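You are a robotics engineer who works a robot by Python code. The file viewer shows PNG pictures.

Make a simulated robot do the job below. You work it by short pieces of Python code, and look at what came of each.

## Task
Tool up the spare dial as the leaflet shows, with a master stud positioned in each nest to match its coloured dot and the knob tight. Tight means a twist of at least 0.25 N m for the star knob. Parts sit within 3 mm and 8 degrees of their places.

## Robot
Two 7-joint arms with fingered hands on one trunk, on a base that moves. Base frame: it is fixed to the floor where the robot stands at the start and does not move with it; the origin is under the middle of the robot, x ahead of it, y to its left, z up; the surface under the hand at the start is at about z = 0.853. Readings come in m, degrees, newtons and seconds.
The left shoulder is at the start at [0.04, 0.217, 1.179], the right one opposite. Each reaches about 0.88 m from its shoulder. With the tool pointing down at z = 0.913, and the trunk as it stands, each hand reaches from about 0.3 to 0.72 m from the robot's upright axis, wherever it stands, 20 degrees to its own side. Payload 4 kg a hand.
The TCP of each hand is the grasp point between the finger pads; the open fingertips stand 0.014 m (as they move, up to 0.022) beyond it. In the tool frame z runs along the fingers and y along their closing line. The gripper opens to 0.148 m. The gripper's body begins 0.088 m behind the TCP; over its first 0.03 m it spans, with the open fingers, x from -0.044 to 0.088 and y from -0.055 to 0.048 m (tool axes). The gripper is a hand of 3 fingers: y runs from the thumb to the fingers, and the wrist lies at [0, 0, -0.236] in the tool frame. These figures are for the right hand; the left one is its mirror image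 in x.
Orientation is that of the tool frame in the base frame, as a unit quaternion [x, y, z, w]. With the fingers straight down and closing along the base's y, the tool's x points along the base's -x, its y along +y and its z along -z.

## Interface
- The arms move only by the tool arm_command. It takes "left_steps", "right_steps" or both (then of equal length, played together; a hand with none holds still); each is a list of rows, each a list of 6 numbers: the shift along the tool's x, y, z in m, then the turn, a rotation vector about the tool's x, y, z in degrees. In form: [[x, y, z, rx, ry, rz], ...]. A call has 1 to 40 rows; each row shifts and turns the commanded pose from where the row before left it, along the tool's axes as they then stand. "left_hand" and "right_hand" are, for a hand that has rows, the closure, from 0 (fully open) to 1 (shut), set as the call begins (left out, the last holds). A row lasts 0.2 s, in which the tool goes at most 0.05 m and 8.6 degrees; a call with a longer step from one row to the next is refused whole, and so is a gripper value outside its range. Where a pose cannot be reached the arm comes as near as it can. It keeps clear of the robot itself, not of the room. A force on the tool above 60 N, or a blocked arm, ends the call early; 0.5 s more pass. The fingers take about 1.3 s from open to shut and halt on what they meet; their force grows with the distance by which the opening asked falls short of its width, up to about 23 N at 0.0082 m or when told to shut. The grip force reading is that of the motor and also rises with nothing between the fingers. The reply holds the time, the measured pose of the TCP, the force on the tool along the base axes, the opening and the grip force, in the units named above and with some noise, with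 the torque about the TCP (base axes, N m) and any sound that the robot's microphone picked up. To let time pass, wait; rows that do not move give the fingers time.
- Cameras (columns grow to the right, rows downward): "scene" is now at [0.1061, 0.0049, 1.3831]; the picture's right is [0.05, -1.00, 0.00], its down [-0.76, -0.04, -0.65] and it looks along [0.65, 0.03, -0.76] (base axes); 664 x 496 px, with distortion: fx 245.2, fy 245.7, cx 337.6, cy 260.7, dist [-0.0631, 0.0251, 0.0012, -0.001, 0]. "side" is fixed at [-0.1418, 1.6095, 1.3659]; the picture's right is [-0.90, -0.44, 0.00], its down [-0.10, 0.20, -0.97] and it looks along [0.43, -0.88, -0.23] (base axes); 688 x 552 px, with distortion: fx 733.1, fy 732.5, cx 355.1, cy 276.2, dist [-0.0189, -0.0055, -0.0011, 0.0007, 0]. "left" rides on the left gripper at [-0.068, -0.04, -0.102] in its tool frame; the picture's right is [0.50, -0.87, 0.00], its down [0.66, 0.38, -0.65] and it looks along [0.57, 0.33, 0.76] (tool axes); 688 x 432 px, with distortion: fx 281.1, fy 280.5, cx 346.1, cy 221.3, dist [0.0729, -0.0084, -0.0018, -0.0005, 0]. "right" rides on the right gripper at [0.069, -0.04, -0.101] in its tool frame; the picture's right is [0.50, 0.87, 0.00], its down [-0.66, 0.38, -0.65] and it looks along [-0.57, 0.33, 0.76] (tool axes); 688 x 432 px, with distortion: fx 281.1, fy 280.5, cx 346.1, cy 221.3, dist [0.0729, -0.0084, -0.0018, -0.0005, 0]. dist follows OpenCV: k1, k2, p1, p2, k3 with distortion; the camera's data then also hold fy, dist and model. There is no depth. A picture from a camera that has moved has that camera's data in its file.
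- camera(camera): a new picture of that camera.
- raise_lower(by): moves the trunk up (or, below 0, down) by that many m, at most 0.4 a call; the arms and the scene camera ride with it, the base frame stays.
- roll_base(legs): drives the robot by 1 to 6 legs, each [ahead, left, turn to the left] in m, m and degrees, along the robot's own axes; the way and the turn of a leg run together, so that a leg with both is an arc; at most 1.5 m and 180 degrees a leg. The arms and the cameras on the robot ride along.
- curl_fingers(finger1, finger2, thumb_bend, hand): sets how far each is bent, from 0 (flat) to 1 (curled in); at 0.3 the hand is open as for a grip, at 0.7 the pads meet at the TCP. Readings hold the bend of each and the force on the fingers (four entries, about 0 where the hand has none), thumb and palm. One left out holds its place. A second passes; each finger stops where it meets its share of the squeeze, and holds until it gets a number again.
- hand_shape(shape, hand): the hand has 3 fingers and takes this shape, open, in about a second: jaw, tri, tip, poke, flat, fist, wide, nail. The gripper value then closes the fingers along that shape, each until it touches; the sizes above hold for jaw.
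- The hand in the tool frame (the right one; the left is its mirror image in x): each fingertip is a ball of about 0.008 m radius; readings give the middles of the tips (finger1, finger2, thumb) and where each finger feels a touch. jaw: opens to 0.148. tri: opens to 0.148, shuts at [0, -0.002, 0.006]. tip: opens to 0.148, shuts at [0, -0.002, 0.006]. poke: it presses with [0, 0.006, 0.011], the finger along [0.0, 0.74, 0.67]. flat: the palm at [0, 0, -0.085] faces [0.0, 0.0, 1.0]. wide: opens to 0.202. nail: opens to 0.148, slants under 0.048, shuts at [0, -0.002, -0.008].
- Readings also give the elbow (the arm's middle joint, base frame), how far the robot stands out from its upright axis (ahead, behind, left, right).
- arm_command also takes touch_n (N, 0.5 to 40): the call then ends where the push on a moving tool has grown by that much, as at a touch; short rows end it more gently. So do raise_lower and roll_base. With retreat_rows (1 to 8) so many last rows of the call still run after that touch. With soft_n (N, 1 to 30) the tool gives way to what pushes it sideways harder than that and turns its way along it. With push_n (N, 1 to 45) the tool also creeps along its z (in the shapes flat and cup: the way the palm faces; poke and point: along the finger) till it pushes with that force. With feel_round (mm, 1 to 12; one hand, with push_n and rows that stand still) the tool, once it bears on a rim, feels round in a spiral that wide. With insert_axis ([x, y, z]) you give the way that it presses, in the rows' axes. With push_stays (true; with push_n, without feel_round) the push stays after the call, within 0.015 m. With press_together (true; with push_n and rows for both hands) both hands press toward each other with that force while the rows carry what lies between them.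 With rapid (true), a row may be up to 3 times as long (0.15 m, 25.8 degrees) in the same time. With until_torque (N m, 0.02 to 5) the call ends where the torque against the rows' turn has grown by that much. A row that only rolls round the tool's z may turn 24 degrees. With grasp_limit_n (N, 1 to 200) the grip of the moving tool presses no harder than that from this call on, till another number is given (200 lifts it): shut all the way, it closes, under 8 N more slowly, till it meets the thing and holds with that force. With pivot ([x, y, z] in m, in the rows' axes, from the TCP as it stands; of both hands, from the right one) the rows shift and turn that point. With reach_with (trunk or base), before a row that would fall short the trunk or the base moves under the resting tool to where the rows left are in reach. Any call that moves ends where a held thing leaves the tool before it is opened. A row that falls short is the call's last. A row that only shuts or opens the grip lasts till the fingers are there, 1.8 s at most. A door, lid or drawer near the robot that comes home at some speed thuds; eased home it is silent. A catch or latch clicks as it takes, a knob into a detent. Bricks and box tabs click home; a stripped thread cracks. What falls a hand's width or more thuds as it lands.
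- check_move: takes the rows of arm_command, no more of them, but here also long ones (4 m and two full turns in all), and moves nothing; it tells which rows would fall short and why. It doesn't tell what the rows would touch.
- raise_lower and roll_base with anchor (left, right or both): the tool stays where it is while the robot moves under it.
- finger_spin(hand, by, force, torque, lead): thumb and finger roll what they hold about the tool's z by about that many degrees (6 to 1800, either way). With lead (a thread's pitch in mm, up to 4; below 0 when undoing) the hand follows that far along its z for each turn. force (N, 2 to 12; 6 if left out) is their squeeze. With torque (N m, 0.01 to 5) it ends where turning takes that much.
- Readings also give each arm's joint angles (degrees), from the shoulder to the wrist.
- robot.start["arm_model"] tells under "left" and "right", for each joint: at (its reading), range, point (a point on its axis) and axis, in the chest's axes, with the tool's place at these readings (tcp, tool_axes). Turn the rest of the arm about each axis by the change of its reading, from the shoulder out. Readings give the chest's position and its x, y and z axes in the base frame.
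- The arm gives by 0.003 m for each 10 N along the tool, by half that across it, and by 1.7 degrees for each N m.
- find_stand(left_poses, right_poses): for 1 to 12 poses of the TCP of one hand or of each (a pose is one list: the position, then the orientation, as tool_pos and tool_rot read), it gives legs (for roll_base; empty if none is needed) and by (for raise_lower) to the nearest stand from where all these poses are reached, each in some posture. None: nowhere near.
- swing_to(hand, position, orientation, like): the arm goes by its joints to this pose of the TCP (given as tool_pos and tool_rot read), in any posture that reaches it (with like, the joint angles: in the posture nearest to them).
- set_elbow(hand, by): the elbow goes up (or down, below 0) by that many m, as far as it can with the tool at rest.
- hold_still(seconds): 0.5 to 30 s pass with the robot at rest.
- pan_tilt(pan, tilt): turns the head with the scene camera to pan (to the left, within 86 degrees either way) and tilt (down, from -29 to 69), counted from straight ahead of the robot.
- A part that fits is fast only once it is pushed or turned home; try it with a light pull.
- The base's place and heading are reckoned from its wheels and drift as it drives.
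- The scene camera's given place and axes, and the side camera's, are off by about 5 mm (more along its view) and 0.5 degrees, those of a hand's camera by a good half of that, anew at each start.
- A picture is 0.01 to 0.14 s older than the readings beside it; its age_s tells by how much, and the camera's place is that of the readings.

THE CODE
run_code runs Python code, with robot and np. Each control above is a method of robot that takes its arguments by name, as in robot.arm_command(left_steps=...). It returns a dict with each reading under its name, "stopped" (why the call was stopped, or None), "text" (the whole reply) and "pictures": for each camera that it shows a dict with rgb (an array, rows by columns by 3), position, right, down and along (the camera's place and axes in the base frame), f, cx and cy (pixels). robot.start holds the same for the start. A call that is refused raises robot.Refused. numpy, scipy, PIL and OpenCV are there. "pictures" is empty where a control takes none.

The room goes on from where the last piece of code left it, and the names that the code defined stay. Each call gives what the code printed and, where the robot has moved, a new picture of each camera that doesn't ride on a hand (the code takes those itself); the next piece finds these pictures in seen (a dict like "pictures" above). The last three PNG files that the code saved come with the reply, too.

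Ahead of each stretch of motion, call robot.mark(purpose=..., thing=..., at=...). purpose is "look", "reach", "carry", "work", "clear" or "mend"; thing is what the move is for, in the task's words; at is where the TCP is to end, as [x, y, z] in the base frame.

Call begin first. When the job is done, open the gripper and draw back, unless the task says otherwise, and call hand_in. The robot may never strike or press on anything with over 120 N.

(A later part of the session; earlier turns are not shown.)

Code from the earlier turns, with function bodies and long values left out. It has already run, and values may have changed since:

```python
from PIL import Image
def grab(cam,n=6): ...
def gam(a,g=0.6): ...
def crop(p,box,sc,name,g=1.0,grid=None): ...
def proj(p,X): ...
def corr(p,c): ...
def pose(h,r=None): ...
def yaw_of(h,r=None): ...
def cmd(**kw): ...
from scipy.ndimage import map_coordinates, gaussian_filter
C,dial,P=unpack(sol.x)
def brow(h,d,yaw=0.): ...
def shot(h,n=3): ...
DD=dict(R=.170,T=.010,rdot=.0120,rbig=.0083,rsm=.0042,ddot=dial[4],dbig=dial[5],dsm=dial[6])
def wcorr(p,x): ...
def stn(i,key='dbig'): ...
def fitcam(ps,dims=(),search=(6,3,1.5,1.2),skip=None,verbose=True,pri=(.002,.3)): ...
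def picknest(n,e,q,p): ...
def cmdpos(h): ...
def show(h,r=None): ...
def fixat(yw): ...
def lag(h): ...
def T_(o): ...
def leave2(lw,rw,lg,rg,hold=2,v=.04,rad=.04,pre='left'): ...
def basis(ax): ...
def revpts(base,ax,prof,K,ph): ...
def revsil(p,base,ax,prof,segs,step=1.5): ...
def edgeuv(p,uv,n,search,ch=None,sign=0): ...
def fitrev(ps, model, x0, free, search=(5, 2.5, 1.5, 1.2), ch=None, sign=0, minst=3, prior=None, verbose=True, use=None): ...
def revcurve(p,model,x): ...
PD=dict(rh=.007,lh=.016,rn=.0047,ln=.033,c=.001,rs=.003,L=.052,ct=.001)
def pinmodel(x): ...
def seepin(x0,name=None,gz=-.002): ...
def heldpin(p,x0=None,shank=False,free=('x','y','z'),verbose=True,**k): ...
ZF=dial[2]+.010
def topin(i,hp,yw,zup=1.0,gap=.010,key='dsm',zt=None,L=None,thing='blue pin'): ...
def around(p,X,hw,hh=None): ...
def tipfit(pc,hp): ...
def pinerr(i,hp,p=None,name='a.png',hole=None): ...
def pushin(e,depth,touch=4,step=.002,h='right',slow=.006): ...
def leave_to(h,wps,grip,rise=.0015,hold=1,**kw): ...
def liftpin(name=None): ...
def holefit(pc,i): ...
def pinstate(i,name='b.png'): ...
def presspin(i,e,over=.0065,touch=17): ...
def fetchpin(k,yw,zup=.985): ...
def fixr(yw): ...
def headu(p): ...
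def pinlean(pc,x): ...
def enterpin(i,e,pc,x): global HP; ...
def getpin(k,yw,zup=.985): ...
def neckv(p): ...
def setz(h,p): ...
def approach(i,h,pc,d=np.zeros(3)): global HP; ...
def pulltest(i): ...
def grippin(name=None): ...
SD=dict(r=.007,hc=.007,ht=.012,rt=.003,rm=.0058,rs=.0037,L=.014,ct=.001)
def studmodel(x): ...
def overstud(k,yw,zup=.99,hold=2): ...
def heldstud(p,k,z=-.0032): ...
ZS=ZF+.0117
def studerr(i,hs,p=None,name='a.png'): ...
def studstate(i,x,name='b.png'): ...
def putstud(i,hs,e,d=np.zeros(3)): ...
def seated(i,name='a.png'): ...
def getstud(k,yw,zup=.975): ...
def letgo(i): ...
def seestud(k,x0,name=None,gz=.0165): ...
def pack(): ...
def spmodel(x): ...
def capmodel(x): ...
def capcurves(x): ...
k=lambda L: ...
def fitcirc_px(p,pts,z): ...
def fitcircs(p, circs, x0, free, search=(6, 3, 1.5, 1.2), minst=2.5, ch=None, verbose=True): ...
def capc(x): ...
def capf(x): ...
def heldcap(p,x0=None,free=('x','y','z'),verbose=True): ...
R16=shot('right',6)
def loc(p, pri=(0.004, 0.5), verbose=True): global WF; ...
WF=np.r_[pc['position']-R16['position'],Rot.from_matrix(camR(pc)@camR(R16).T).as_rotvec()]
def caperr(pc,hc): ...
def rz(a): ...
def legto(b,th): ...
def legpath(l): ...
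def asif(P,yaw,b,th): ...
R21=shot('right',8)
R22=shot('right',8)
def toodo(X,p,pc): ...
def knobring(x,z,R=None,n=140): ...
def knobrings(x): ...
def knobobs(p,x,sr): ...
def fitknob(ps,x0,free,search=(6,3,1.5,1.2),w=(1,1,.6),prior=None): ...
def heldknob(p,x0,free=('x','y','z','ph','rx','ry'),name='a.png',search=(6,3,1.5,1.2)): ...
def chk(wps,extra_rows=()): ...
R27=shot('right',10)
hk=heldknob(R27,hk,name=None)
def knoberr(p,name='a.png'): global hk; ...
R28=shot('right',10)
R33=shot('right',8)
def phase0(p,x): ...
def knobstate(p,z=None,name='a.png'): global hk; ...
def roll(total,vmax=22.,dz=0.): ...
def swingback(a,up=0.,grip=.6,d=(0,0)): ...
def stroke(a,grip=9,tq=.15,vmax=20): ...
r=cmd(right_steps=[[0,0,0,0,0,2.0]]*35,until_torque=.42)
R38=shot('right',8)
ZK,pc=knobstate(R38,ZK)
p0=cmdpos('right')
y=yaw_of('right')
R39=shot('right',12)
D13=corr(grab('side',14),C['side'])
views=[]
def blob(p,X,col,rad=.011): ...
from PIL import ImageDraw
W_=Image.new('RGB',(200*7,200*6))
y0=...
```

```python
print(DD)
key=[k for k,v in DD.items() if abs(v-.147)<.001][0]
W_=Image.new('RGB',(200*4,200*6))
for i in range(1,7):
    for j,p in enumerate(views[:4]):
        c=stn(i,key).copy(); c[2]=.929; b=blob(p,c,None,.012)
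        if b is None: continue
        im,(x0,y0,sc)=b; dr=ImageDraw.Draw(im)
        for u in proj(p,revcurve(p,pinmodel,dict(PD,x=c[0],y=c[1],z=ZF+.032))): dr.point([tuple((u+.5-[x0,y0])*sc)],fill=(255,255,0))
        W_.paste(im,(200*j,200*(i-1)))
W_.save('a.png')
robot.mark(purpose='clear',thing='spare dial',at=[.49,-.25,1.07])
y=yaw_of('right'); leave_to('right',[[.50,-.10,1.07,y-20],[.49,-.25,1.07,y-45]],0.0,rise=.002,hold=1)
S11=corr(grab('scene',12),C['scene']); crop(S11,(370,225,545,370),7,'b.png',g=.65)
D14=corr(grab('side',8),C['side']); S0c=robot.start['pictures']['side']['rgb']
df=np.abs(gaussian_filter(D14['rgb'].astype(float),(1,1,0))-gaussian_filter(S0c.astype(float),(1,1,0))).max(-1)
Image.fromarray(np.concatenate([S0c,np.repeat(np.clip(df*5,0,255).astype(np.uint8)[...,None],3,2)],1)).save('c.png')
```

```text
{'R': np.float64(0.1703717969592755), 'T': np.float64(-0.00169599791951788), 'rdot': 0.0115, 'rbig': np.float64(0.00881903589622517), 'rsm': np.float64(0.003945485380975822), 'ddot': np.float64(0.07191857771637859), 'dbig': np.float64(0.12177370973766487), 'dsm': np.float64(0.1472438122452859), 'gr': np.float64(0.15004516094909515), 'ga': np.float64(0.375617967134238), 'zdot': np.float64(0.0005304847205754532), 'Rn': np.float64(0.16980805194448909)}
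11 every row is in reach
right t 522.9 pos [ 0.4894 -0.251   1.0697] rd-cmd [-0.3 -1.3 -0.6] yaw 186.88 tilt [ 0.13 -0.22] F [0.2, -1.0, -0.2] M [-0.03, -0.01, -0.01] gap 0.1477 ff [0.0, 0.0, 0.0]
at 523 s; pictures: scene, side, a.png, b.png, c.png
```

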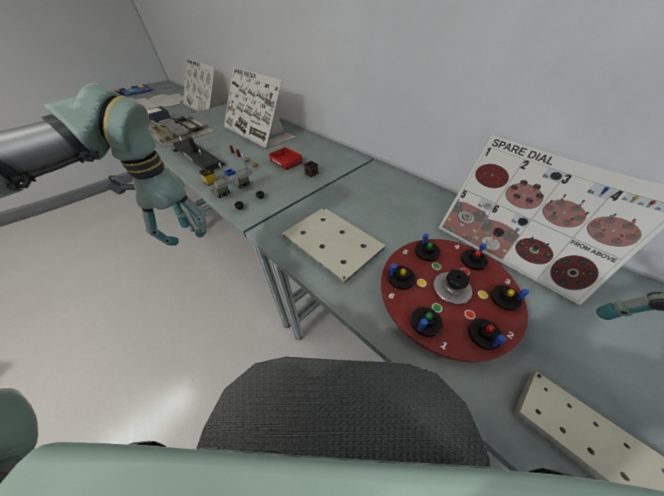

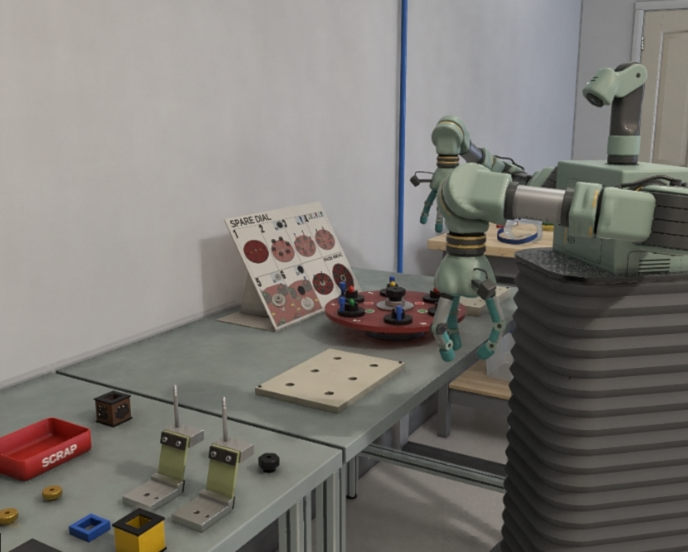

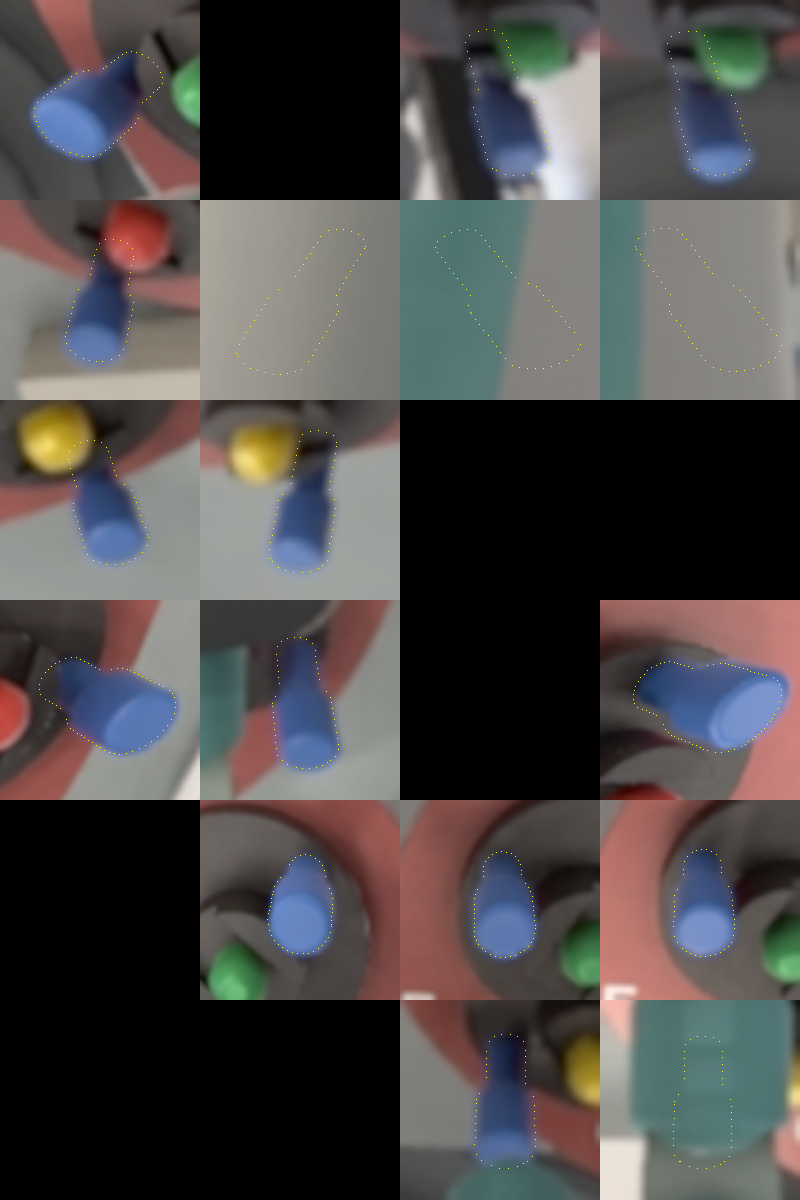

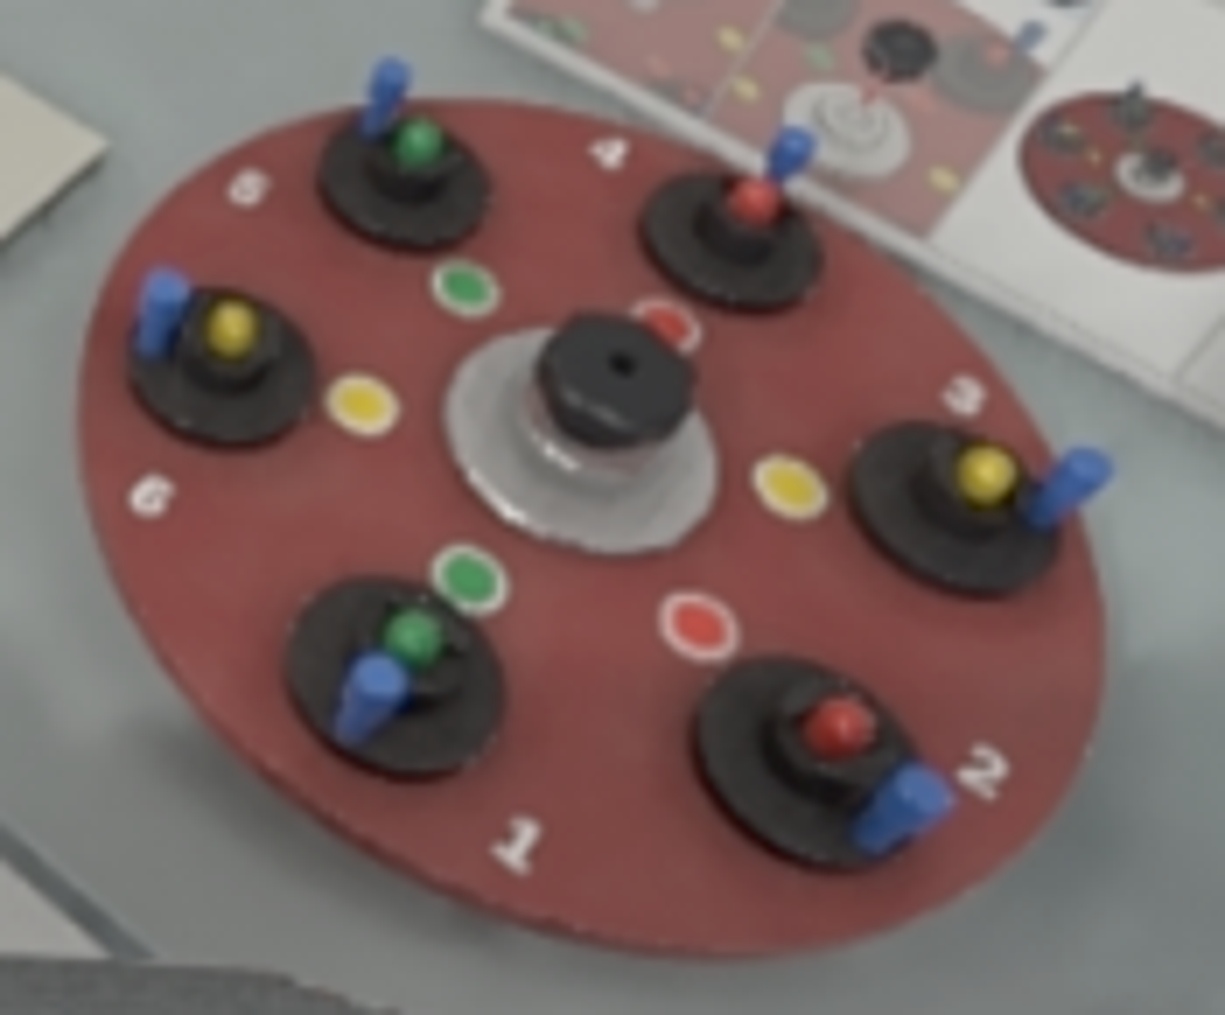

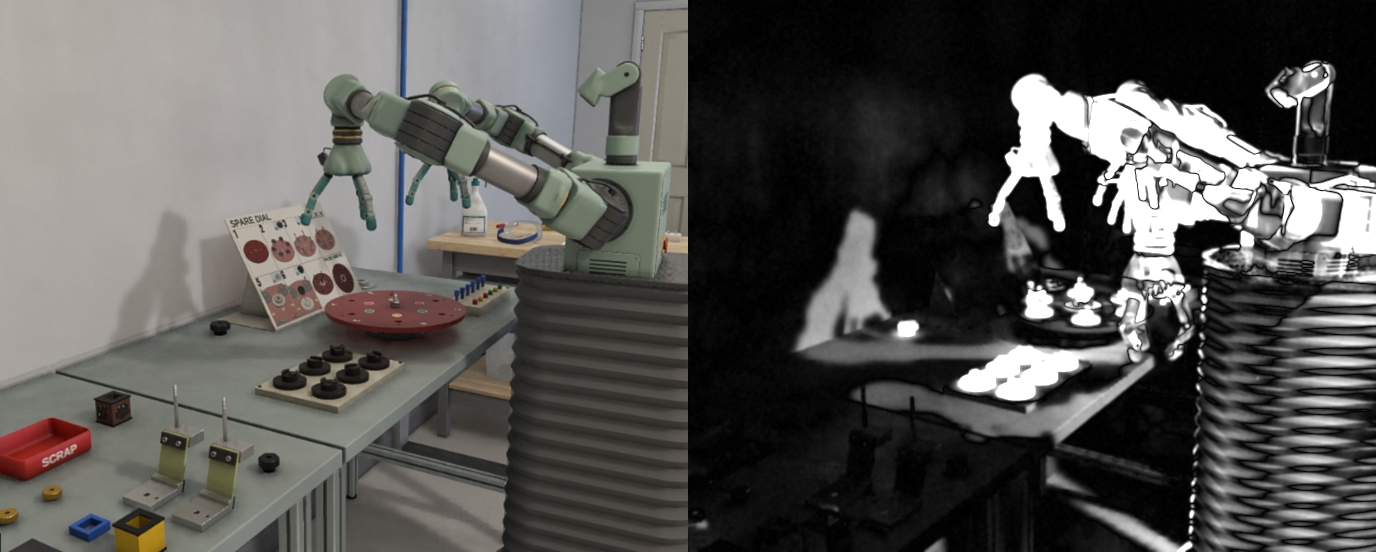

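```python
robot.mark(purpose='clear',thing='spare dial',at=[float(v) for v in pose('left')[0]])
r=cmd(left_steps=[[0,0,0,0,0,0]],left_hand=0.0); print(r['left_finger_gap'],r['right_finger_gap'],r['left_force'],r['right_force'],r['stopped'])
```

```text
0.1465 0.1477 [-0.5, 0.4, -0.2] [-0.4, -0.4, 0.3] None
at 525 s; pictures: scene, side
```

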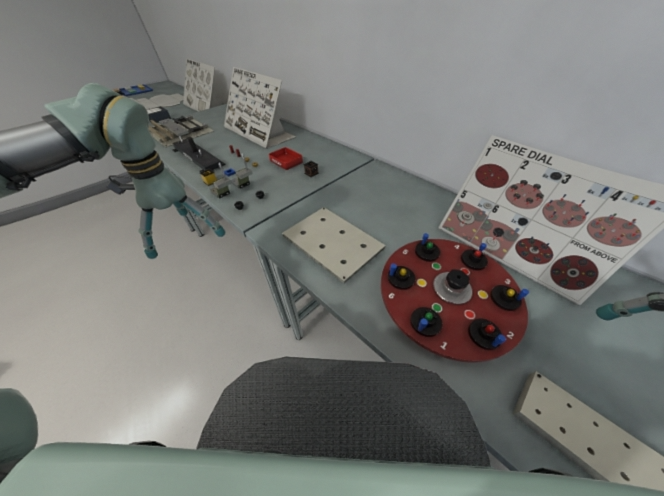

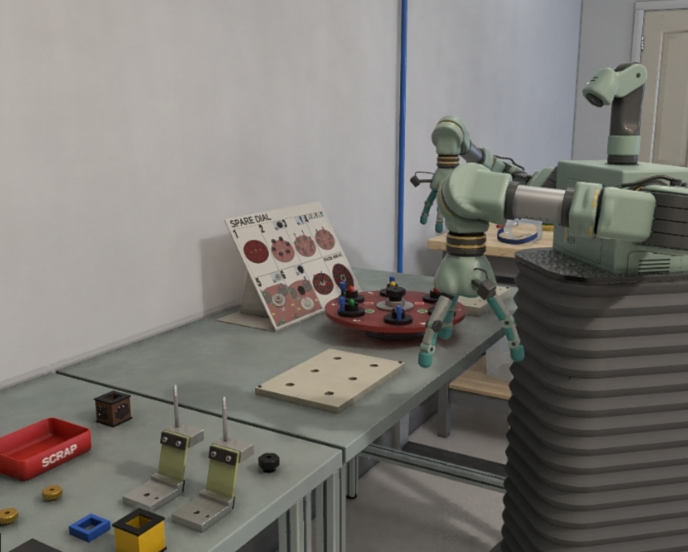

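Request:
hand_in()

```text
Handed in.
```

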